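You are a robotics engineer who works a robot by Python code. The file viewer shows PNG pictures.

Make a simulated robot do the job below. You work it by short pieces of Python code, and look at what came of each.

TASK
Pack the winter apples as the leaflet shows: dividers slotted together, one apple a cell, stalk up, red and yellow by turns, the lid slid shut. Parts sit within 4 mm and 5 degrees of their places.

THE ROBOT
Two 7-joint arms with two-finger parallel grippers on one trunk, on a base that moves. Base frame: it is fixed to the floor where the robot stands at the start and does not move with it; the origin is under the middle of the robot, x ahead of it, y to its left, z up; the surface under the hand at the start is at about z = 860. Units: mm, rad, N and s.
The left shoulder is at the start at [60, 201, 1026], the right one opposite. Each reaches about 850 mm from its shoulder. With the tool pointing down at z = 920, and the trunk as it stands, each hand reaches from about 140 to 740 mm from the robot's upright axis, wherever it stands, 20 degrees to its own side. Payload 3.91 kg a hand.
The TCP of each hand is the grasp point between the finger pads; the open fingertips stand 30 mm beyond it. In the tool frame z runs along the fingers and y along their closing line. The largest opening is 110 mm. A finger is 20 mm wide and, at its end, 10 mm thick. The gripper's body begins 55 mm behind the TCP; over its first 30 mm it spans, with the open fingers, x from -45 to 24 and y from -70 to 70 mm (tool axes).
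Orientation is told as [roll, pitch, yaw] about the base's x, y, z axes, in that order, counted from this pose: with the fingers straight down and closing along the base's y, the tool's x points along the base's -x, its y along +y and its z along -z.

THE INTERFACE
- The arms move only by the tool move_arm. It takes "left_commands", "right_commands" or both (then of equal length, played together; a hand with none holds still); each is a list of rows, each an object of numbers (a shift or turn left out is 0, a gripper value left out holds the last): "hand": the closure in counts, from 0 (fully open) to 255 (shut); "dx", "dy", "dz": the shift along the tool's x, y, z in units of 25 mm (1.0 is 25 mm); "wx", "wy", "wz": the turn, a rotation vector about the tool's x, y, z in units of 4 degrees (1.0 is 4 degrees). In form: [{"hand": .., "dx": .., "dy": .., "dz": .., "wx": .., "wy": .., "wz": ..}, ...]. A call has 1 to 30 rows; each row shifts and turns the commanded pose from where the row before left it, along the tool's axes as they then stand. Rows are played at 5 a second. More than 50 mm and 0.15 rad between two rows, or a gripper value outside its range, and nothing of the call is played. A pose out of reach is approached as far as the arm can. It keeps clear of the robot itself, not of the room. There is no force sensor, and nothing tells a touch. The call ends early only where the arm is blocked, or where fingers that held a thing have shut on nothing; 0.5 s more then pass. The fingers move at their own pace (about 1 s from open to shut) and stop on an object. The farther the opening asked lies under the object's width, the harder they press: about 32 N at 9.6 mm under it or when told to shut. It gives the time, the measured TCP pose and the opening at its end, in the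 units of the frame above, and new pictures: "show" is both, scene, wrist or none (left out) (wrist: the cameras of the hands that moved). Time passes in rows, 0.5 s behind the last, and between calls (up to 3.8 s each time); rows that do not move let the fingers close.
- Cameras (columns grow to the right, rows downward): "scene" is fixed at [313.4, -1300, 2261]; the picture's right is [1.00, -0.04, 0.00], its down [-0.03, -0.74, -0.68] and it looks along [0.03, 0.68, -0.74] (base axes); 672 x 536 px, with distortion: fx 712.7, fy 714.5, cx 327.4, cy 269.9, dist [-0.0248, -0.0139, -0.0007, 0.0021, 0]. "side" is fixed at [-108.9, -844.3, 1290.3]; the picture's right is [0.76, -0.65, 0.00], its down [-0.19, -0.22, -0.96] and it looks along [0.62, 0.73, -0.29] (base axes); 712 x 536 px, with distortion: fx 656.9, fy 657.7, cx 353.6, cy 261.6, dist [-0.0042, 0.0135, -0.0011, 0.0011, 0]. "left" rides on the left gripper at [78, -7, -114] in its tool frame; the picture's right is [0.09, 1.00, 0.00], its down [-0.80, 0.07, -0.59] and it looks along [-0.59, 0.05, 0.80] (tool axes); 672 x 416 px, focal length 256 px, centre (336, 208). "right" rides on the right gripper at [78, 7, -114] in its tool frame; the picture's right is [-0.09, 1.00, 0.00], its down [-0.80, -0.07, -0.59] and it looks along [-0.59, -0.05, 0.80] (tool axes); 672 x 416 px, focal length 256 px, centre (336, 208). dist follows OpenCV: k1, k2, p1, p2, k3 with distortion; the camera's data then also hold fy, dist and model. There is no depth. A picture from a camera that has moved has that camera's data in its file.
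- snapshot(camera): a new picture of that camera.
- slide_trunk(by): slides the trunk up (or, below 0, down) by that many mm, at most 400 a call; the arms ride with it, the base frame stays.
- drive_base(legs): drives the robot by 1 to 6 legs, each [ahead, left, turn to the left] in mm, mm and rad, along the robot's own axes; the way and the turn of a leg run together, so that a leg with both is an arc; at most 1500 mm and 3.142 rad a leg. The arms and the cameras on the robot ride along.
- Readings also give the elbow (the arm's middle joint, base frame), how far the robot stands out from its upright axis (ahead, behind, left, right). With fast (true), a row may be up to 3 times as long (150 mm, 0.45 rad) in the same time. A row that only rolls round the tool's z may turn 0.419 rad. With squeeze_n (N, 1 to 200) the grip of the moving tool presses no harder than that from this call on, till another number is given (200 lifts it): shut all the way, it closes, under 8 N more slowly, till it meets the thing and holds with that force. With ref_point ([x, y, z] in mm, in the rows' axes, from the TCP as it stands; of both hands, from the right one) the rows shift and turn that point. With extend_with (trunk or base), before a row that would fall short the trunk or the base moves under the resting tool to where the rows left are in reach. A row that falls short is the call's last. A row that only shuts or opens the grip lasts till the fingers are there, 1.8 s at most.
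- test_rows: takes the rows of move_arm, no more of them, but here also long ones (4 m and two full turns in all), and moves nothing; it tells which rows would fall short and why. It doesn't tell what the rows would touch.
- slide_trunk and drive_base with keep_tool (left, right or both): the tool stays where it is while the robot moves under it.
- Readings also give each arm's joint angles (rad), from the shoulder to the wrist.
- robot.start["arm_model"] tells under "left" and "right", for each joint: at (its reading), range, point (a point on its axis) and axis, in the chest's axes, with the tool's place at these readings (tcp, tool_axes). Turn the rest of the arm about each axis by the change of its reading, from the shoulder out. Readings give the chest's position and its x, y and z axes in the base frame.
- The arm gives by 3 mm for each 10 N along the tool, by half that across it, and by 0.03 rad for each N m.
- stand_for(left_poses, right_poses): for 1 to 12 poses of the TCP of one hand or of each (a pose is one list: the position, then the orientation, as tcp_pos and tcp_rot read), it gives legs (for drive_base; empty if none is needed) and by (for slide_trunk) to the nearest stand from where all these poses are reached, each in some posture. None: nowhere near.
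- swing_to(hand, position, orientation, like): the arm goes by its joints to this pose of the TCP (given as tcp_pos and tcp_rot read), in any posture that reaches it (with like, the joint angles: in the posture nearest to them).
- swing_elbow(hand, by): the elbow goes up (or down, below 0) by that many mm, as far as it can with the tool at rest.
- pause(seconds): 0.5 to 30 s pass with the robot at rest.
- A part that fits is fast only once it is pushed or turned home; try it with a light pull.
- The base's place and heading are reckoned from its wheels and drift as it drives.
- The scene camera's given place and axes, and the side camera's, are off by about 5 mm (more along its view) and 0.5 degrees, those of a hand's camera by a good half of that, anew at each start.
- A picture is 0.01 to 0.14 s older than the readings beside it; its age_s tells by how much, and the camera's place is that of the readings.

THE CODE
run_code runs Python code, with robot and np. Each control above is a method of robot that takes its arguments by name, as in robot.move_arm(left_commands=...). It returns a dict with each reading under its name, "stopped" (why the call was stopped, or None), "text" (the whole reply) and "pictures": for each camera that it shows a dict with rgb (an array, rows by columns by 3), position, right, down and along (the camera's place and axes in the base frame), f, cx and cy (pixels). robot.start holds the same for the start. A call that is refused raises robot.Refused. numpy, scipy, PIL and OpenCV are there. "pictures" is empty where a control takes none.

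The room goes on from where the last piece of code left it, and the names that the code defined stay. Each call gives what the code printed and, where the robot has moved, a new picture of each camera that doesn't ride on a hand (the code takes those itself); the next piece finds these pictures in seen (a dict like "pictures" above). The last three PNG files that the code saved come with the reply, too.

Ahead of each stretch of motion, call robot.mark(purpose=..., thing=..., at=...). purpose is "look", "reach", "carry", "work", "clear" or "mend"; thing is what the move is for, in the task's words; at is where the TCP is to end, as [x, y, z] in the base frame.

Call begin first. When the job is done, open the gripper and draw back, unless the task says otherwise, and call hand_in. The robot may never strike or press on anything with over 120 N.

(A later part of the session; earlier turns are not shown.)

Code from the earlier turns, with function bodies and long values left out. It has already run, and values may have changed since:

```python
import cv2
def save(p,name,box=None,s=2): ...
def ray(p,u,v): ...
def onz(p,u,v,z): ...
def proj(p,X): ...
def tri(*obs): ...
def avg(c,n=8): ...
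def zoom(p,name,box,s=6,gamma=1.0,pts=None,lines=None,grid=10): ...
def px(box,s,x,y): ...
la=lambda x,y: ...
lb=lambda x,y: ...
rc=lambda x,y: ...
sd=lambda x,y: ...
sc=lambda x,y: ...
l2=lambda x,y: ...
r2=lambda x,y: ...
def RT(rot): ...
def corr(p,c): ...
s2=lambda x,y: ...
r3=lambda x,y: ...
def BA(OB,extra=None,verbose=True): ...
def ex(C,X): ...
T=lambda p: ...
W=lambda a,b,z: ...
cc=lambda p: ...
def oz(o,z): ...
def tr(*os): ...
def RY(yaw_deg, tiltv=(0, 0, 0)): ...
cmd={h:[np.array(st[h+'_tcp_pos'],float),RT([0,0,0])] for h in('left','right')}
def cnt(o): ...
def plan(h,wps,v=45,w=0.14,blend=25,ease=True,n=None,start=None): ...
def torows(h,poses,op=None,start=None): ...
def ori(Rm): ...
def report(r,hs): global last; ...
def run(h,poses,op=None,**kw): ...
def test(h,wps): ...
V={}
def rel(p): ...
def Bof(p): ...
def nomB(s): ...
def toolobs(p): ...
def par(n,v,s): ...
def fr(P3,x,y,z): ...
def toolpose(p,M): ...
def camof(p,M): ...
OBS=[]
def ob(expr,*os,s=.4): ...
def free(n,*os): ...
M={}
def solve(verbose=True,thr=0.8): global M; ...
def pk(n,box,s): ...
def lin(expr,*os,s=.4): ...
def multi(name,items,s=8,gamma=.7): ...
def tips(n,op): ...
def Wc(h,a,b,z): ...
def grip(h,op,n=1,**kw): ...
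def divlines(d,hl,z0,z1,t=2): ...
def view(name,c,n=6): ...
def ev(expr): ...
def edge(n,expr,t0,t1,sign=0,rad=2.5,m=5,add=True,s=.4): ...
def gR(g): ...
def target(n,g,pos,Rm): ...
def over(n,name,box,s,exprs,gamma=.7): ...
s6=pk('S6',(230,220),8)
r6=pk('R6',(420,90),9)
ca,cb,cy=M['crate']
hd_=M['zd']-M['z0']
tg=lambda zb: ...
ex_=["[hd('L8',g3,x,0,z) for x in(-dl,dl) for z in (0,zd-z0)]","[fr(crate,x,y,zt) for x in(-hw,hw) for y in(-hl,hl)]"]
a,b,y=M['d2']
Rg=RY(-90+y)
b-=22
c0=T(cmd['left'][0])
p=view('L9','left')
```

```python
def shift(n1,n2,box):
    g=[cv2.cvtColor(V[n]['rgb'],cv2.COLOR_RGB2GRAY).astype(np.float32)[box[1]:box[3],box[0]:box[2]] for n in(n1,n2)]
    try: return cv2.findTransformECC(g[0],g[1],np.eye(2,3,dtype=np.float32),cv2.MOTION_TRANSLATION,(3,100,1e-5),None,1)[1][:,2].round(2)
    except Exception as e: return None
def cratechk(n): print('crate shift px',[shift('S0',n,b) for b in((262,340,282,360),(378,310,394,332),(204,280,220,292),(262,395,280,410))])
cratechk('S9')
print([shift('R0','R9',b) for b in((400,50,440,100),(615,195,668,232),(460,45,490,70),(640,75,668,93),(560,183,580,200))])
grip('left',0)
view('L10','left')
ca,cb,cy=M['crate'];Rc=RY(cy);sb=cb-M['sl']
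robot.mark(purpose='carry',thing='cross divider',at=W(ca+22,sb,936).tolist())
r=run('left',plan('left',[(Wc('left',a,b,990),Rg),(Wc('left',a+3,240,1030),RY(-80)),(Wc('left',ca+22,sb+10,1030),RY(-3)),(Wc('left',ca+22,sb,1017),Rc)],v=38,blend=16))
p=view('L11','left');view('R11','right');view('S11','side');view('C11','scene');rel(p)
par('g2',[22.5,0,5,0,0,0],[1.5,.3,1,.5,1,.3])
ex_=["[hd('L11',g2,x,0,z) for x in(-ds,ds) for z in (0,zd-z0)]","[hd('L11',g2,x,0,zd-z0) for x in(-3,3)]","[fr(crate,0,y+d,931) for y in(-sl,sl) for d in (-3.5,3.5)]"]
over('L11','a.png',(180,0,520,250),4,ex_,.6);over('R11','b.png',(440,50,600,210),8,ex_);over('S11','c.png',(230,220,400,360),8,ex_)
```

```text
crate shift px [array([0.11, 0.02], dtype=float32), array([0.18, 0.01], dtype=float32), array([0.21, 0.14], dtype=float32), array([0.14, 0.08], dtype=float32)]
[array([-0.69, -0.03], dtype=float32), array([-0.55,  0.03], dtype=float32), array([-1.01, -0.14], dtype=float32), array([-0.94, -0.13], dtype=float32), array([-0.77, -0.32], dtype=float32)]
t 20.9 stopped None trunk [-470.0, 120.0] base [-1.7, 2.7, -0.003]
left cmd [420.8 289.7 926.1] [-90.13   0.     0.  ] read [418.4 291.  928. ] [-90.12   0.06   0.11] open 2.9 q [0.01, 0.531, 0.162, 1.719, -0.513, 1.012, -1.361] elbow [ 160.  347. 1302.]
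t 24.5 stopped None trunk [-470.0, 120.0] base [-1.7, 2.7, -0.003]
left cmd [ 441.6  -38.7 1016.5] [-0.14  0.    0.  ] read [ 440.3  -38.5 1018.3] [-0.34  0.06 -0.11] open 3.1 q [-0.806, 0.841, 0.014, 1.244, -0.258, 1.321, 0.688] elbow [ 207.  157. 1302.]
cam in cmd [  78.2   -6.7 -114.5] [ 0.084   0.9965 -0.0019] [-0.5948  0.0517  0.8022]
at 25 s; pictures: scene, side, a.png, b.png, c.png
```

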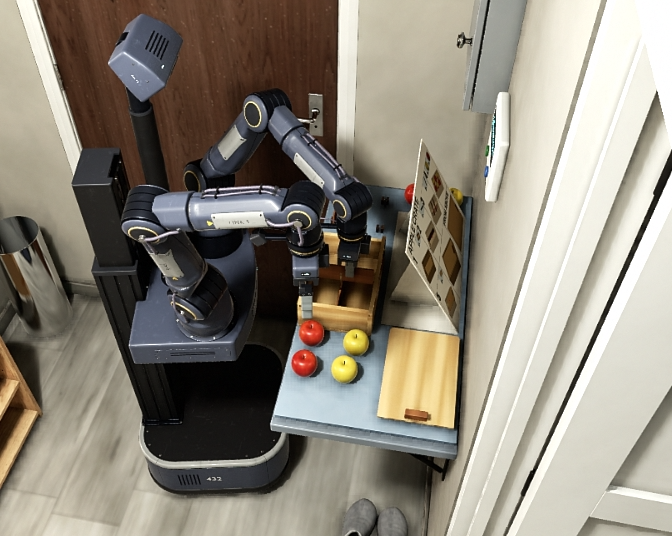

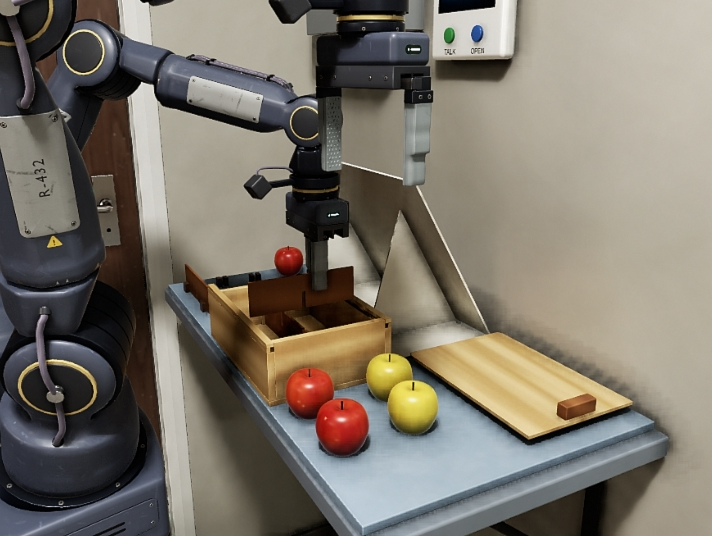

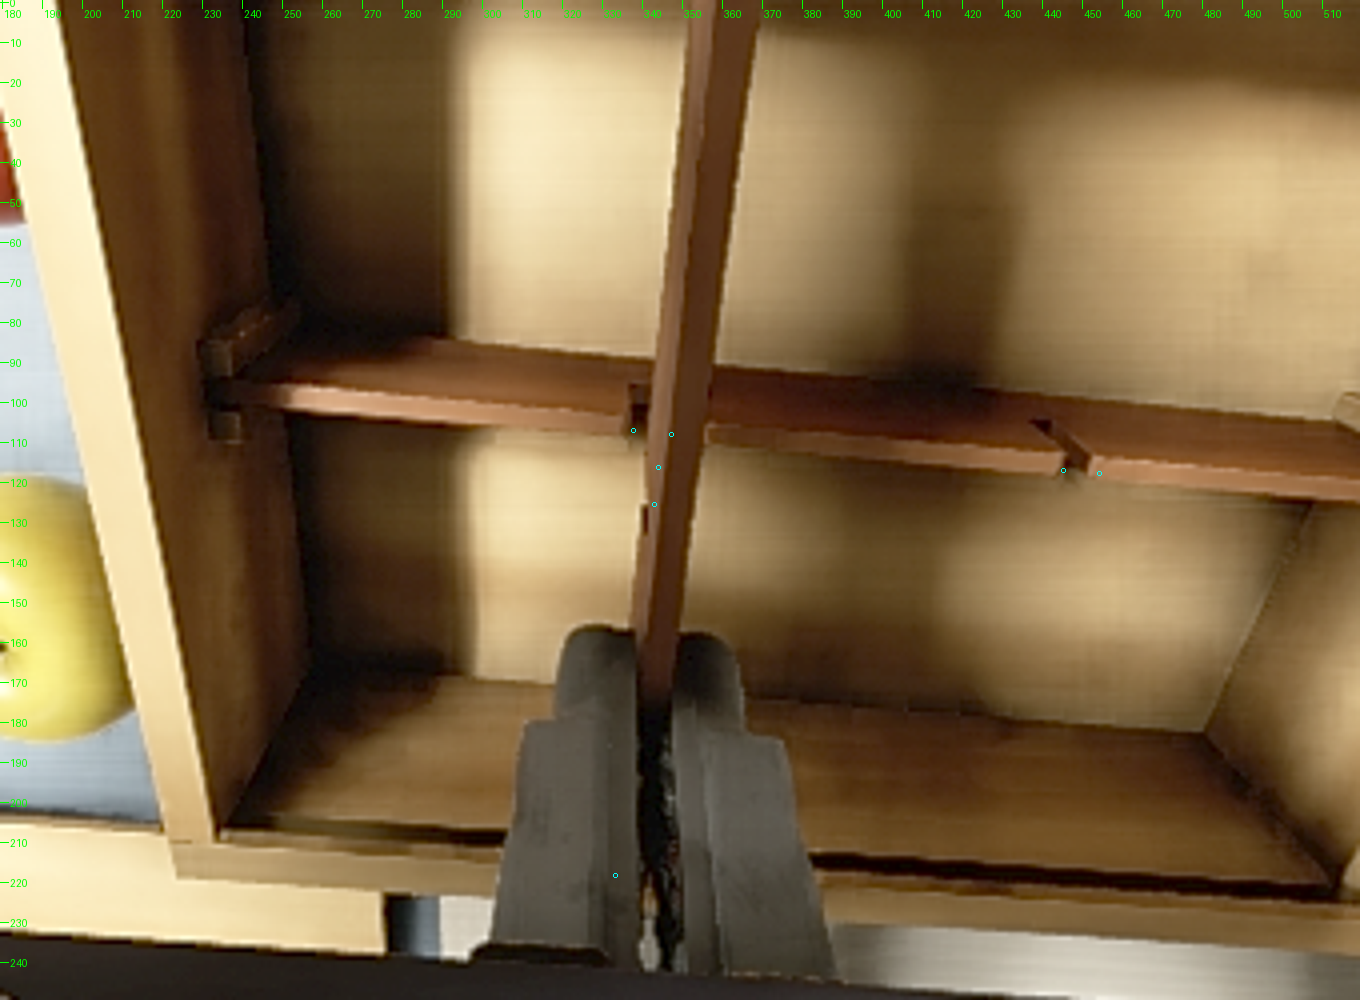

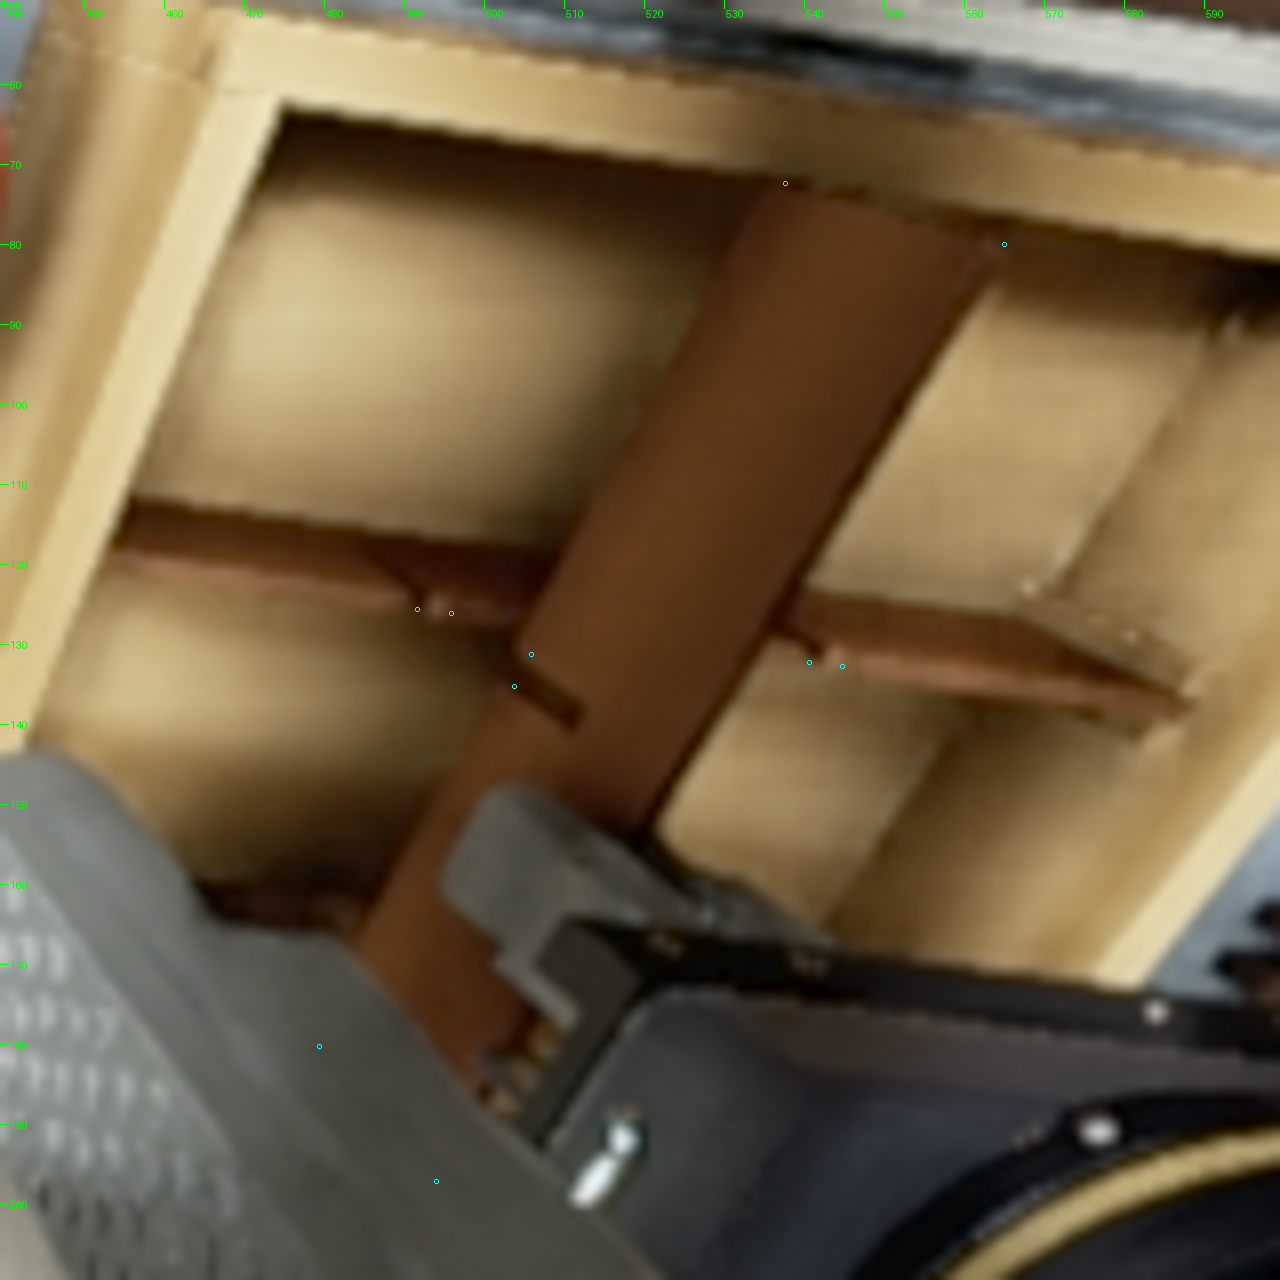

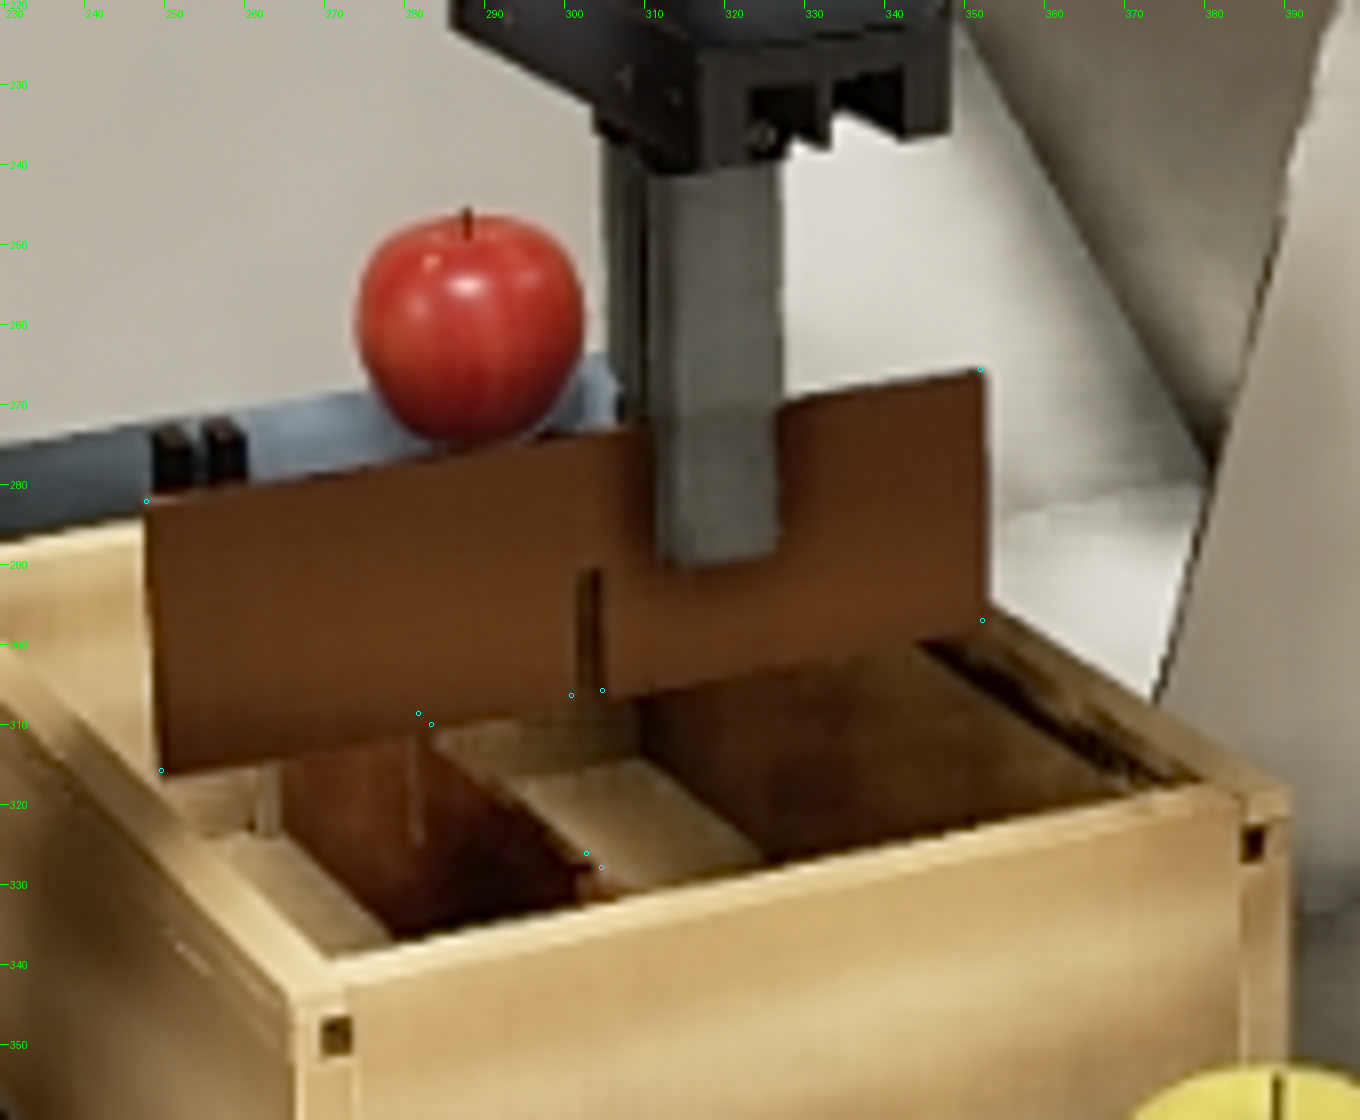

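```python
par('e3',[418.6,2.2,-.14],[1,1,.5]);par('zl',931,3)
l11=pk('L11',(180,0),4);r11=pk('R11',(440,50),8);s11=pk('S11',(230,220),8)
ob('fr(e3,0,sl-sw/2,zl)',l11(1062,462));ob('fr(e3,0,sl+sw/2,zl)',l11(1096,465));ob('fr(e3,0,-sl-sw/2,zl)',l11(622,422))
ob('fr(crate,hw,-hl,zt)',l11(177,877));ob('fr(crate,hw-lip,-hl+t,zt)',l11(215,842));ob('fr(crate,hw-t,hl-t,zf)',l11(1203,732))
lin('fr(e3,0,-dl,zl),fr(e3,0,dl,zl)',l11(300,398),l11(500,413),l11(900,448),l11(1200,474),l11(1340,485))
lin('fr(e3,0,-dl,zl),fr(e3,0,dl,zl)',r11(200,569),r11(350,591),r11(950,672),r11(1100,694))
edge('L11','fr(crate,-hw,-hl,zt),fr(crate,hw,-hl,zt)',.4,.55,m=3,rad=3.5);edge('L11','fr(crate,-hw,-hl+t,zt),fr(crate,hw,-hl+t,zt)',.25,.85,rad=3.5);edge('L11','fr(crate,hw,-hl,zt),fr(crate,hw,hl,zt)',.55,.9,rad=3.5)
edge('R11','fr(crate,-hw,-hl+t,zt),fr(crate,hw,-hl+t,zt)',.1,.38,m=3);edge('R11','fr(crate,-hw,-hl,zt),fr(crate,-hw,hl,zt)',.1,.9);edge('R11','fr(crate,-hw,hl,ze),fr(crate,hw,hl,ze)',.15,.4,m=3)
ob("hd('L11',g2,-ds,-2,0)",s11(985,372));ob("hd('L11',g2,ds,-2,zd-z0)",s11(164,779));ob("hd('L11',g2,ds,2,0)",s11(141,499));ob("hd('L11',g2,0,-2,zd-z0)",s11(592,698),r11(510,665))
edge('L11',"hd('L11',g2,0,dt/2,0),hd('L11',g2,100,dt/2,0)",.05,.5);edge('L11',"hd('L11',g2,0,-dt/2,zd-z0),hd('L11',g2,100,-dt/2,zd-z0)",.25,.5)
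ob("hd('L11',g2,0,-2,24.5)",l11(645,519),s=.7)
solve(['cam_left','z0','zd','zt','zf','zl','crate','e3','hw','lip','t','ds','sl','sw','g2','v_L11'],thr=1.3)
print(T(ev("hd('L11',g2,0,0,zd-z0)")),T(ev("fr(e3,0,-sl,zl)")))
```

```text
L11 fr(crate,-hw,-hl,zt),fr(crate,hw,-hl,zt) [-0. -0. -0.]
L11 fr(crate,-hw,-hl+t,zt),fr(crate,hw,-hl+t,zt) [ 0.6  0.3  0.2 -0.  -0.1]
L11 fr(crate,hw,-hl,zt),fr(crate,hw,hl,zt) [-0.1 -0.6 -0.6 -0.5 -1. ]
R11 fr(crate,-hw,-hl+t,zt),fr(crate,hw,-hl+t,zt) [-0.   0.5  0.2]
R11 fr(crate,-hw,-hl,zt),fr(crate,-hw,hl,zt) [-0.2 -0.2 -0.2 -0. ]
R11 fr(crate,-hw,hl,ze),fr(crate,hw,hl,ze) [0.5 0.4 0.5]
L11 hd('L11',g2,0,dt/2,0),hd('L11',g2,100,dt/2,0) [-0.3 -0.4  0.4 -0.4 -0.3]
L11 hd('L11',g2,0,-dt/2,zd-z0),hd('L11',g2,100,-dt/2,zd-z0) [-0.1 -0.1  0.1  0.1 -0. ]
cam_left [-2.45  1.08  5.24  0.05 -0.13 -0.06] +- [0.1 0.5 0.6 0.1 0.1 0. ]
z0 [872.92] +- [0.8]
zt [959.98] +- [0.7]
zf [880.84] +- [0.9]
zd [921.79] +- [0.8]
crate [418.68   2.29  -0.15] +- [0.3 0.3 0.1]
hw [90.75] +- [0.1]
t [9.95] +- [0.1]
lip [9.91] +- [0.1]
ds [79.65] +- [0.3]
sl [40.93] +- [0.2]
sw [6.97] +- [0.2]
g2 [23.26 -0.07  5.36 -0.04 -0.15  0.09] +- [0.4 0.1 0.7 0.2 0.3 0.2]
e3 [417.34   0.58  -0.01] +- [0.4 0.5 0.1]
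zl [932.54] +- [1.4]
v_L11 [ 0.09 -0.04  0.15  0.04 -0.1  -0.16] +- [0.3 0.3 0.3 0.1 0.1 0.1]
  res fr(crate,-hw,hl,z0) L1 [-1.4  0.1]
  res fr(crate,hw,-hl,z0) R0 [-1.4  0.7]
  res fr(d3,0,-sl,zd) S0 [1.  0.8]
  res fr(crate,-hw,-hl,zt) R5 [2.  0.6]
  res hd('L11',g2,0,-2,24.5) L11 [0.3 3.8]
[417.72777997 -38.34840048 962.97461666] [417.33242747 -40.35143918 932.53738095]
at 25 s; pictures: none, as the robot has not moved
```

```python
OBS[:]=[o for o in OBS if o[0]!="hd('L11',g2,0,-2,24.5)"]
c=camof(V['L11'],M);pts=ev("[fr(e3,x,y+d,z) for x in(-2,2) for y in(-sl,sl) for d in (-sw/2,sw/2) for z in (zl,)]+[fr(e3,-2,y+d,zl-24.5) for y in(-sl,sl) for d in (-sw/2,sw/2)]+[fr(e3,x,-dl,zl) for x in(-2,2)]+[fr(crate,x,-hl+t,zl) for x in(-8.5,-3.5,3.5,8.5)]")
multi('a.png',[(c,(220,75,260,130),pts),(c,(325,80,365,135),pts),(c,(425,85,465,140),pts)],12,.55)
```

```text
at 25 s; pictures: a.png
```

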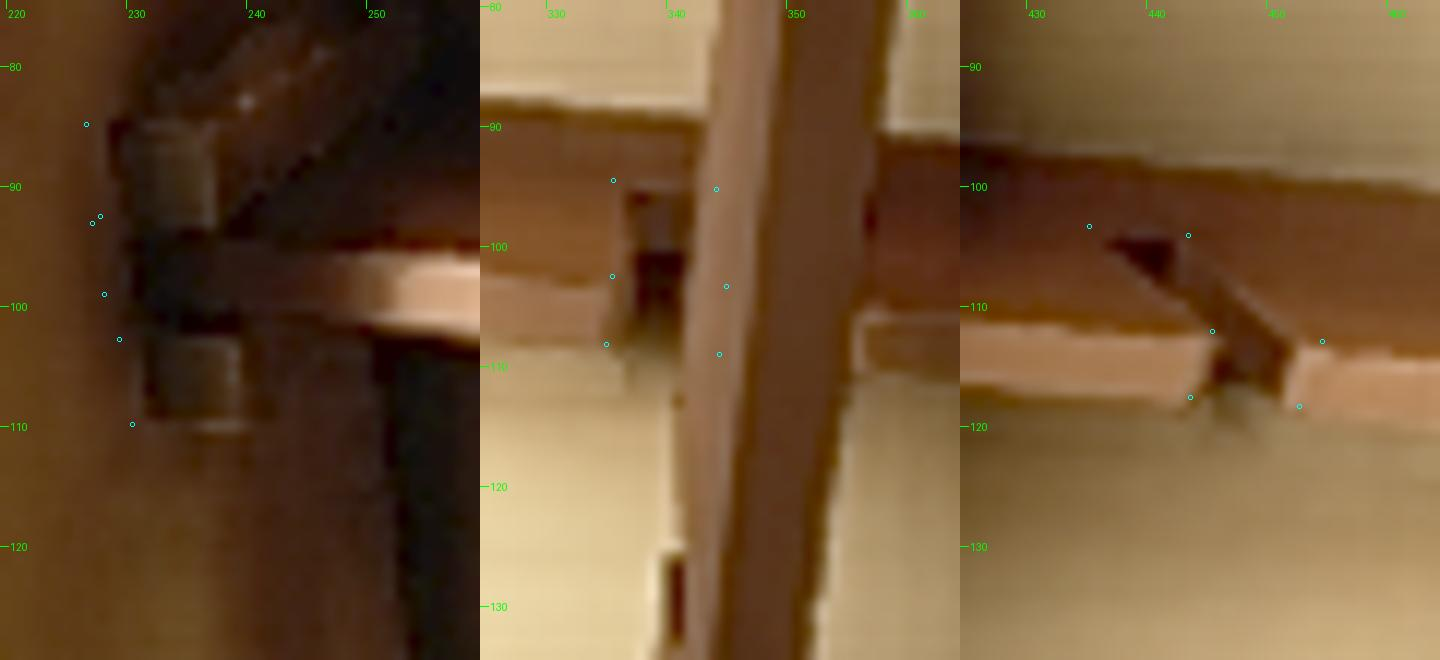

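```python
hd_=M['zd']-M['z0']
tg=lambda zb,a=418.2,b=-39.9:target('L11',M['g2'],W(a,b,zb+hd_),RY(-.1))
r=run('left',plan('left',[tg(961.5,418.5),tg(945,418.4),tg(934,418.1),tg(924,418.1)],v=6,blend=0))
p=view('L12','left');view('R12','right');view('S12','side');rel(p);cratechk('S12')
def dv(n,g): return ["[hd('%s',%s,x,0,z) for x in(-ds,ds) for z in (0,zd-z0)]"%(n,g),"[hd('%s',%s,x,-2,zd-z0) for x in(-3,3)]"%(n,g),"[fr(e3,0,y+d,zl) for y in(-sl,sl) for d in (-3.5,3.5)]"]
ex_=dv('L12','g2')
over('L12','a.png',(180,0,520,250),4,ex_,.6);over('R12','b.png',(440,50,600,210),6,ex_);over('S12','c.png',(230,220,400,360),6,ex_)
```

```text
t 26.6 stopped None trunk [-470.0, 120.0] base [-1.7, 2.7, -0.003]
left cmd [442.2 -40.  977.4] [ 0.15 -0.1   0.24] read [441.7 -39.  979.2] [0.17 0.06 0.4 ] open 3.1 q [-0.791, 0.885, 0.007, 1.3, -0.26, 1.227, 0.702] elbow [ 216.  151. 1292.]
cam in cmd [  78.7   -7.6 -114.4] [ 0.0862  0.9962 -0.0019] [-0.5891  0.0524  0.8065]
crate shift px [array([0.09, 0.02], dtype=float32), array([0.16, 0.02], dtype=float32), array([ 0.02, -0.02], dtype=float32), array([0.12, 0.08], dtype=float32)]
at 27 s; pictures: scene, side, a.png, b.png, c.png
```

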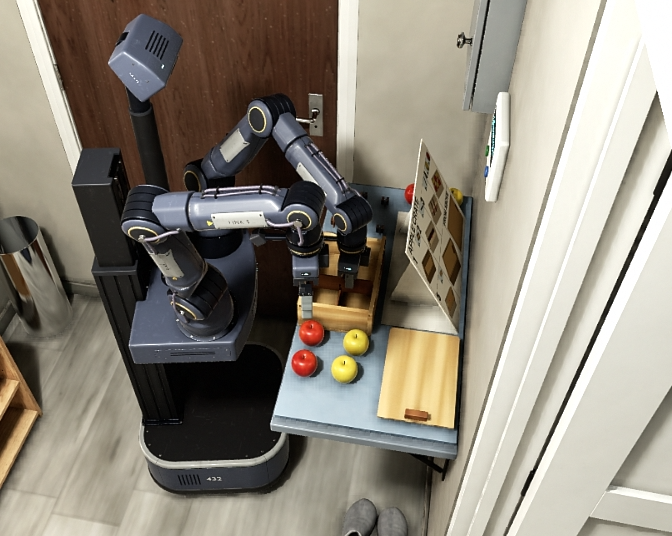

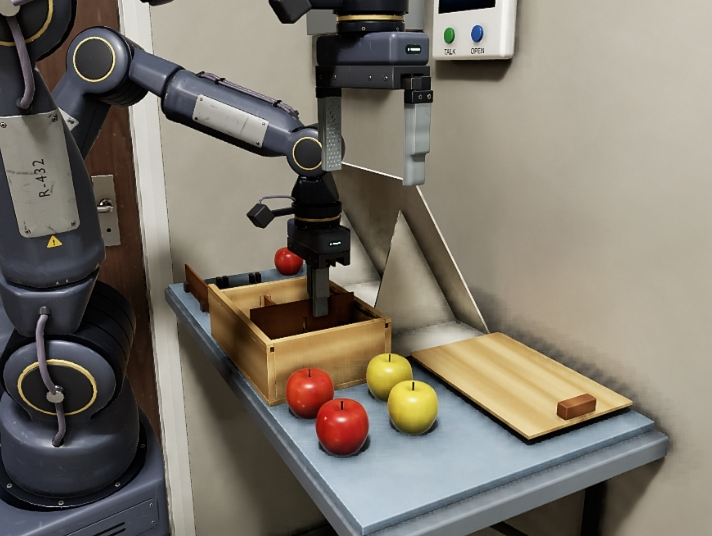

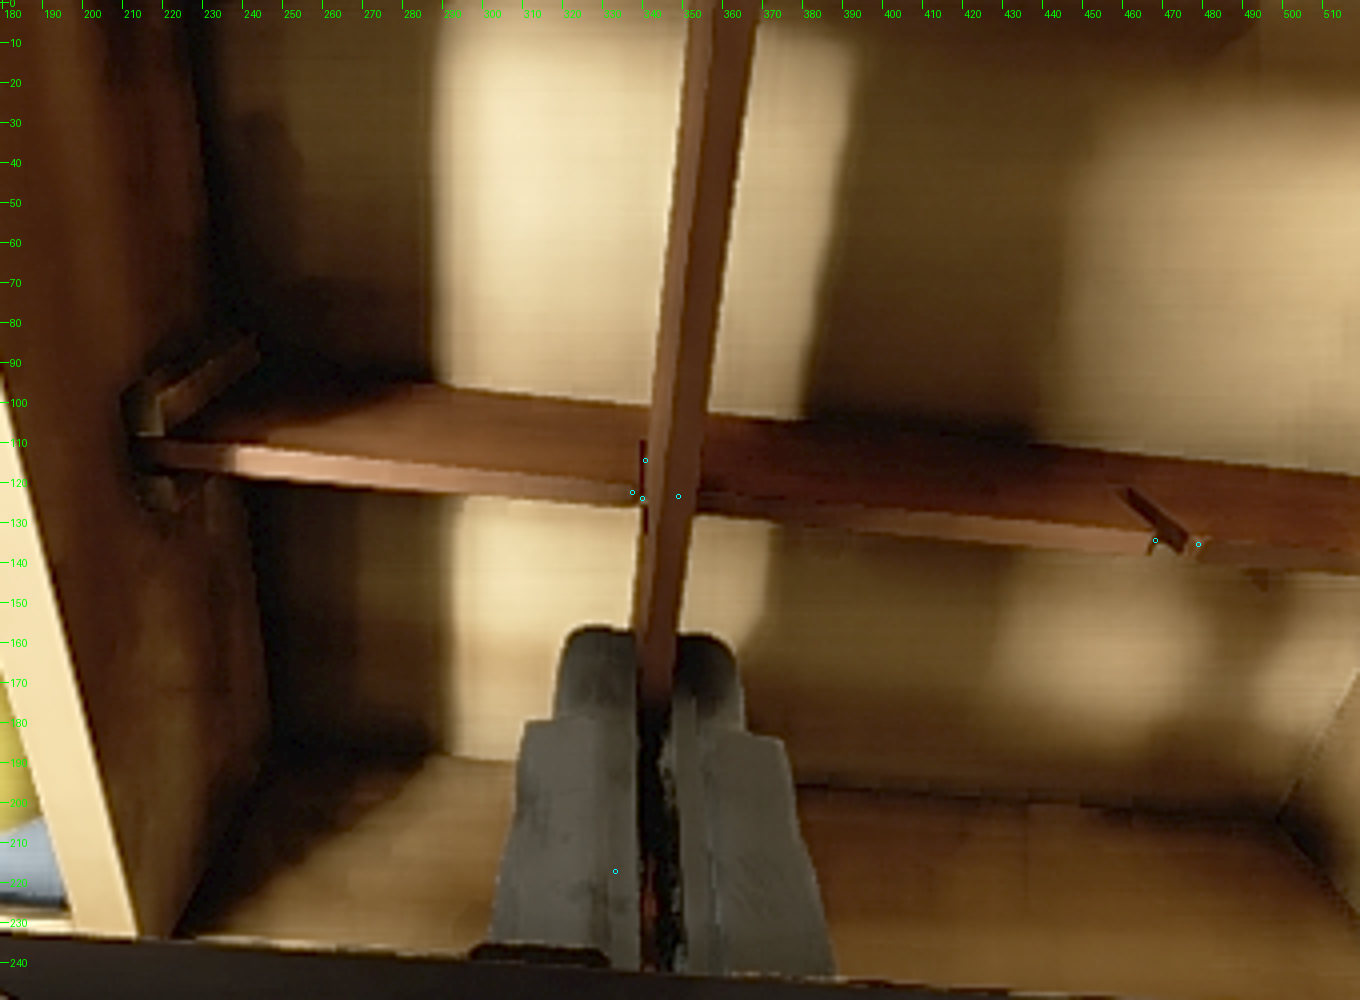

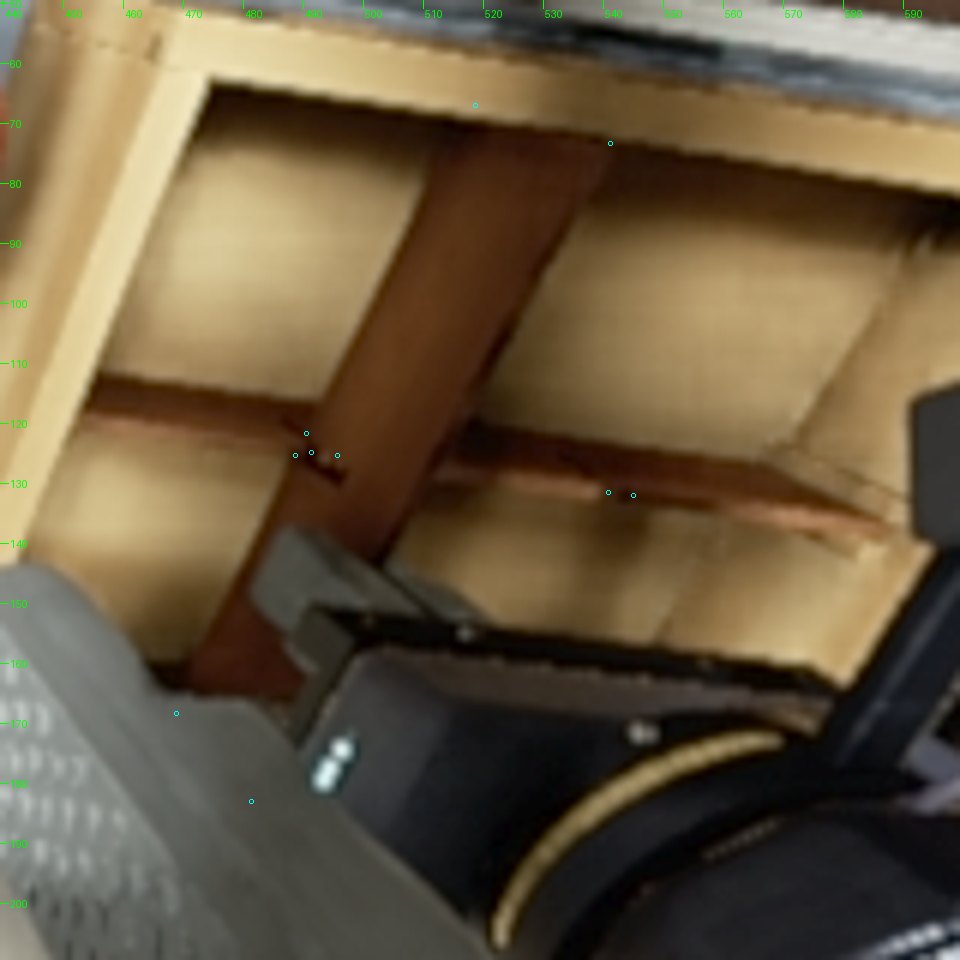

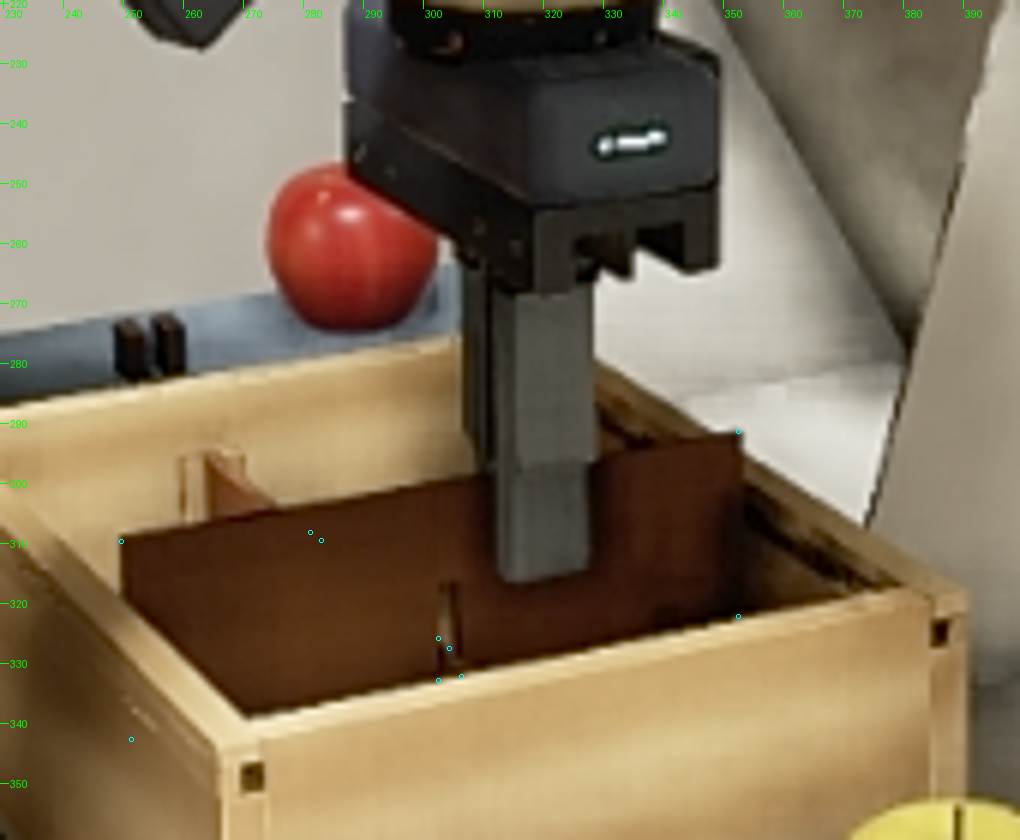

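```python
def dz(h): return T(last[h+'_tcp_pos'])[2]-T(cmd[h][0])[2]
r=run('left',plan('left',[tg(915,418.2,-40.1),tg(898,418.2,-40.1)],v=6,blend=0))
p=view('L13','left',2);print(dz('left'),shift('L12','L13',(335,120,360,150)))
if dz('left')<3:
    r=run('left',plan('left',[tg(880,418.2,-40.1)],v=7,blend=0))
p=view('L14','left');view('R14','right');view('S14','side');rel(p);cratechk('S14')
ex_=dv('L14','g2')
over('L14','a.png',(180,0,520,250),4,ex_,.6);over('R14','b.png',(440,50,600,210),6,ex_)
```

```text
t 28.4 stopped None trunk [-470.0, 120.0] base [-1.7, 2.7, -0.003]
left cmd [442.3 -40.2 951.4] [ 0.15 -0.1   0.24] read [441.2 -39.3 951.8] [0.17 0.06 0.4 ] open 3.1 q [-0.782, 0.915, 0.002, 1.339, -0.265, 1.157, 0.707] elbow [ 224.  147. 1284.]
0.3733562309930676 None
t 29.6 stopped None trunk [-470.0, 120.0] base [-1.7, 2.7, -0.003]
left cmd [442.3 -40.2 933.4] [ 0.15 -0.1   0.24] read [441.3 -40.4 935.9] [0.12 0.06 0.34] open 3.1 q [-0.778, 0.935, -0.003, 1.36, -0.271, 1.114, 0.712] elbow [ 227.  145. 1279.]
cam in cmd [  79.    -6.6 -115.7] [ 0.0856  0.9964 -0.0018] [-0.5932  0.0523  0.8033]
crate shift px [array([0.11, 0.06], dtype=float32), array([0.25, 0.05], dtype=float32), array([ 0.01, -0.02], dtype=float32), array([0.14, 0.09], dtype=float32)]
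at 30 s; pictures: scene, side, a.png, b.png
```

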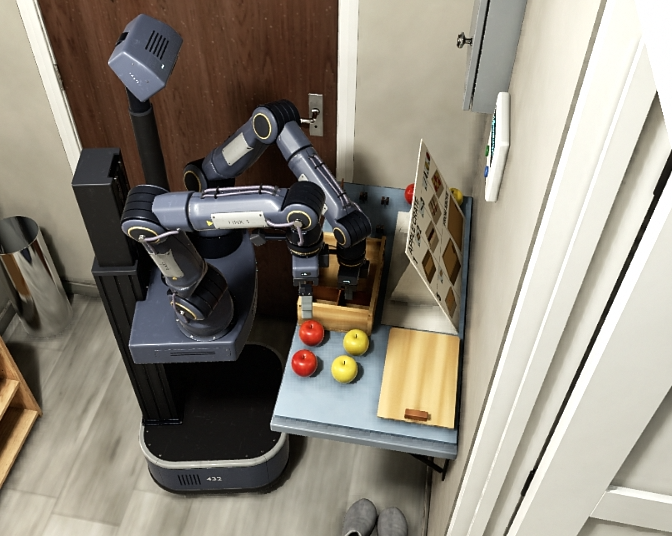

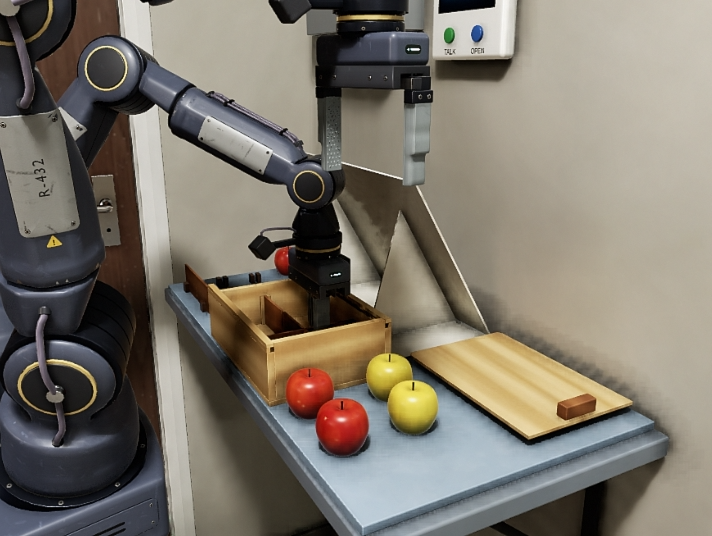

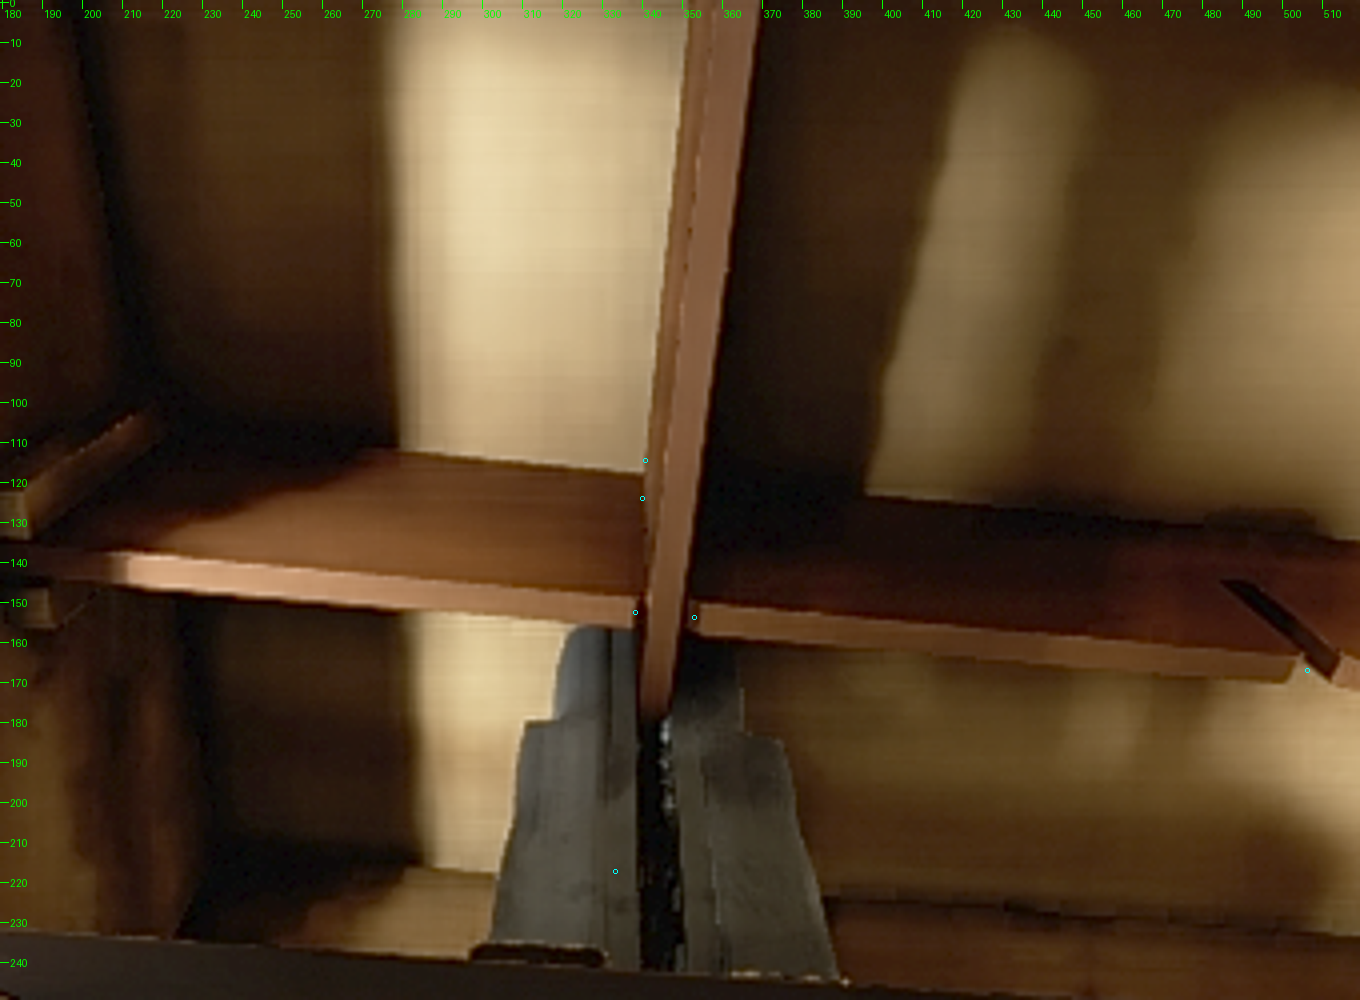

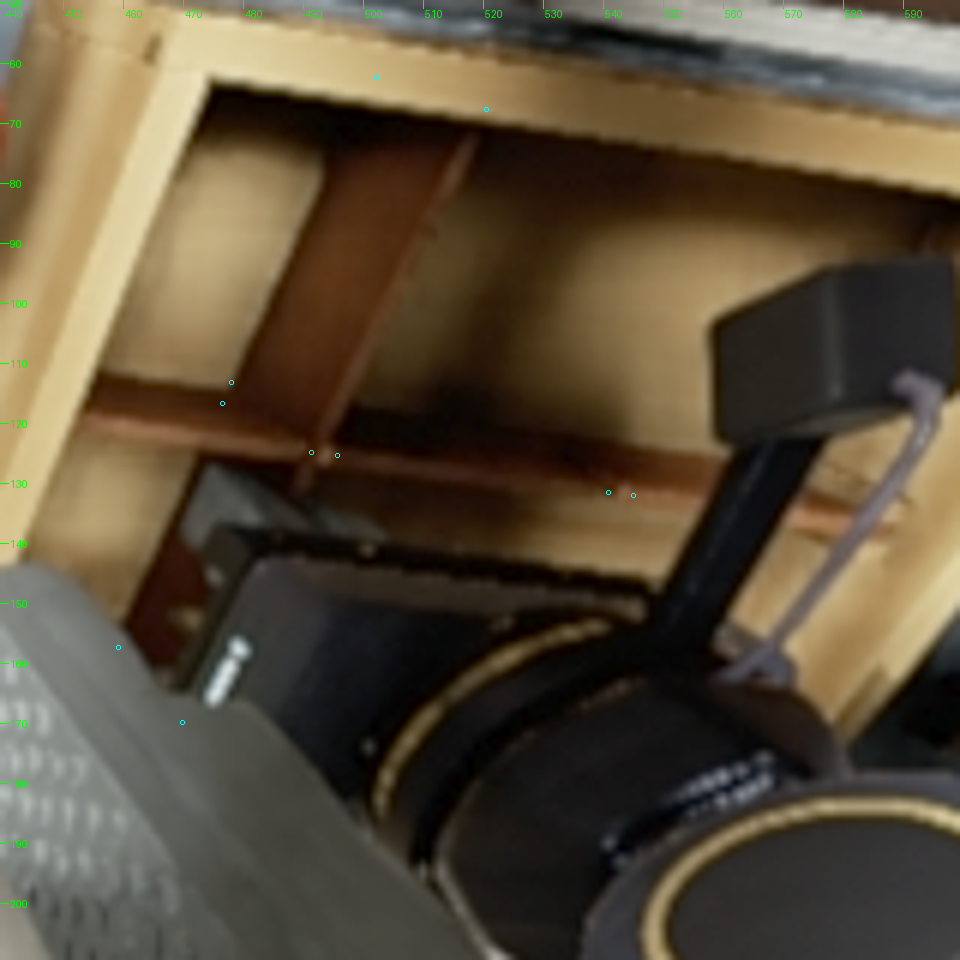

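```python
robot.mark(purpose='clear',thing='cross divider',at=W(442,-40,1010).tolist())
grip('left',24)
a,b,y=M['d1'];Rg=RY(-90+y);b-=22
robot.mark(purpose='reach',thing='second cross divider',at=W(a,b,927).tolist())
c0=T(cmd['left'][0])
r=run('left',plan('left',[(W(c0[0],c0[1],975),cmd['left'][1]),(W(c0[0],c0[1],1012),RY(-6)),(Wc('left',a+15,200,1012),RY(-70)),(Wc('left',a,b,980),Rg),(Wc('left',a,b,M['zd']+5),Rg)],v=38,blend=18))
p=view('L15','left');view('R15','right');view('S15','side');view('C15','scene');rel(p)
over('L15','a.png',(140,0,500,250),4,["[fr(d1,x,y,zd) for x in(-2,2) for y in(-60,-40,-20,0,20,40)]"])
over('R15','b.png',(440,60,640,200),6,["[fr(e3,0,y,931) for y in(-dl,-sl,sl,dl)]"])
```

```text
t 30.6 stopped None trunk [-470.0, 120.0] base [-1.7, 2.7, -0.003]
left cmd [442.3 -40.2 933.4] [ 0.15 -0.1   0.24] read [441.  -39.2 933.8] [0.12 0.17 0.23] open 23.9 q [-0.778, 0.937, -0.003, 1.361, -0.272, 1.11, 0.712] elbow [ 227.  145. 1279.]
t 34.3 stopped None trunk [-470.0, 120.0] base [-1.7, 2.7, -0.003]
left cmd [355.5 289.4 926.2] [-90.21   0.     0.  ] read [353.  290.5 927.9] [-90.13  -0.29   0.34] open 23.9 q [0.014, 0.368, 0.122, 1.953, -0.492, 0.925, -1.374] elbow [ 109.  345. 1324.]
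cam in cmd [  79.2   -7.9 -114.7] [0.0865 0.9962 0.0058] [-0.5956  0.0471  0.8019]
at 34 s; pictures: scene, side, a.png, b.png
```

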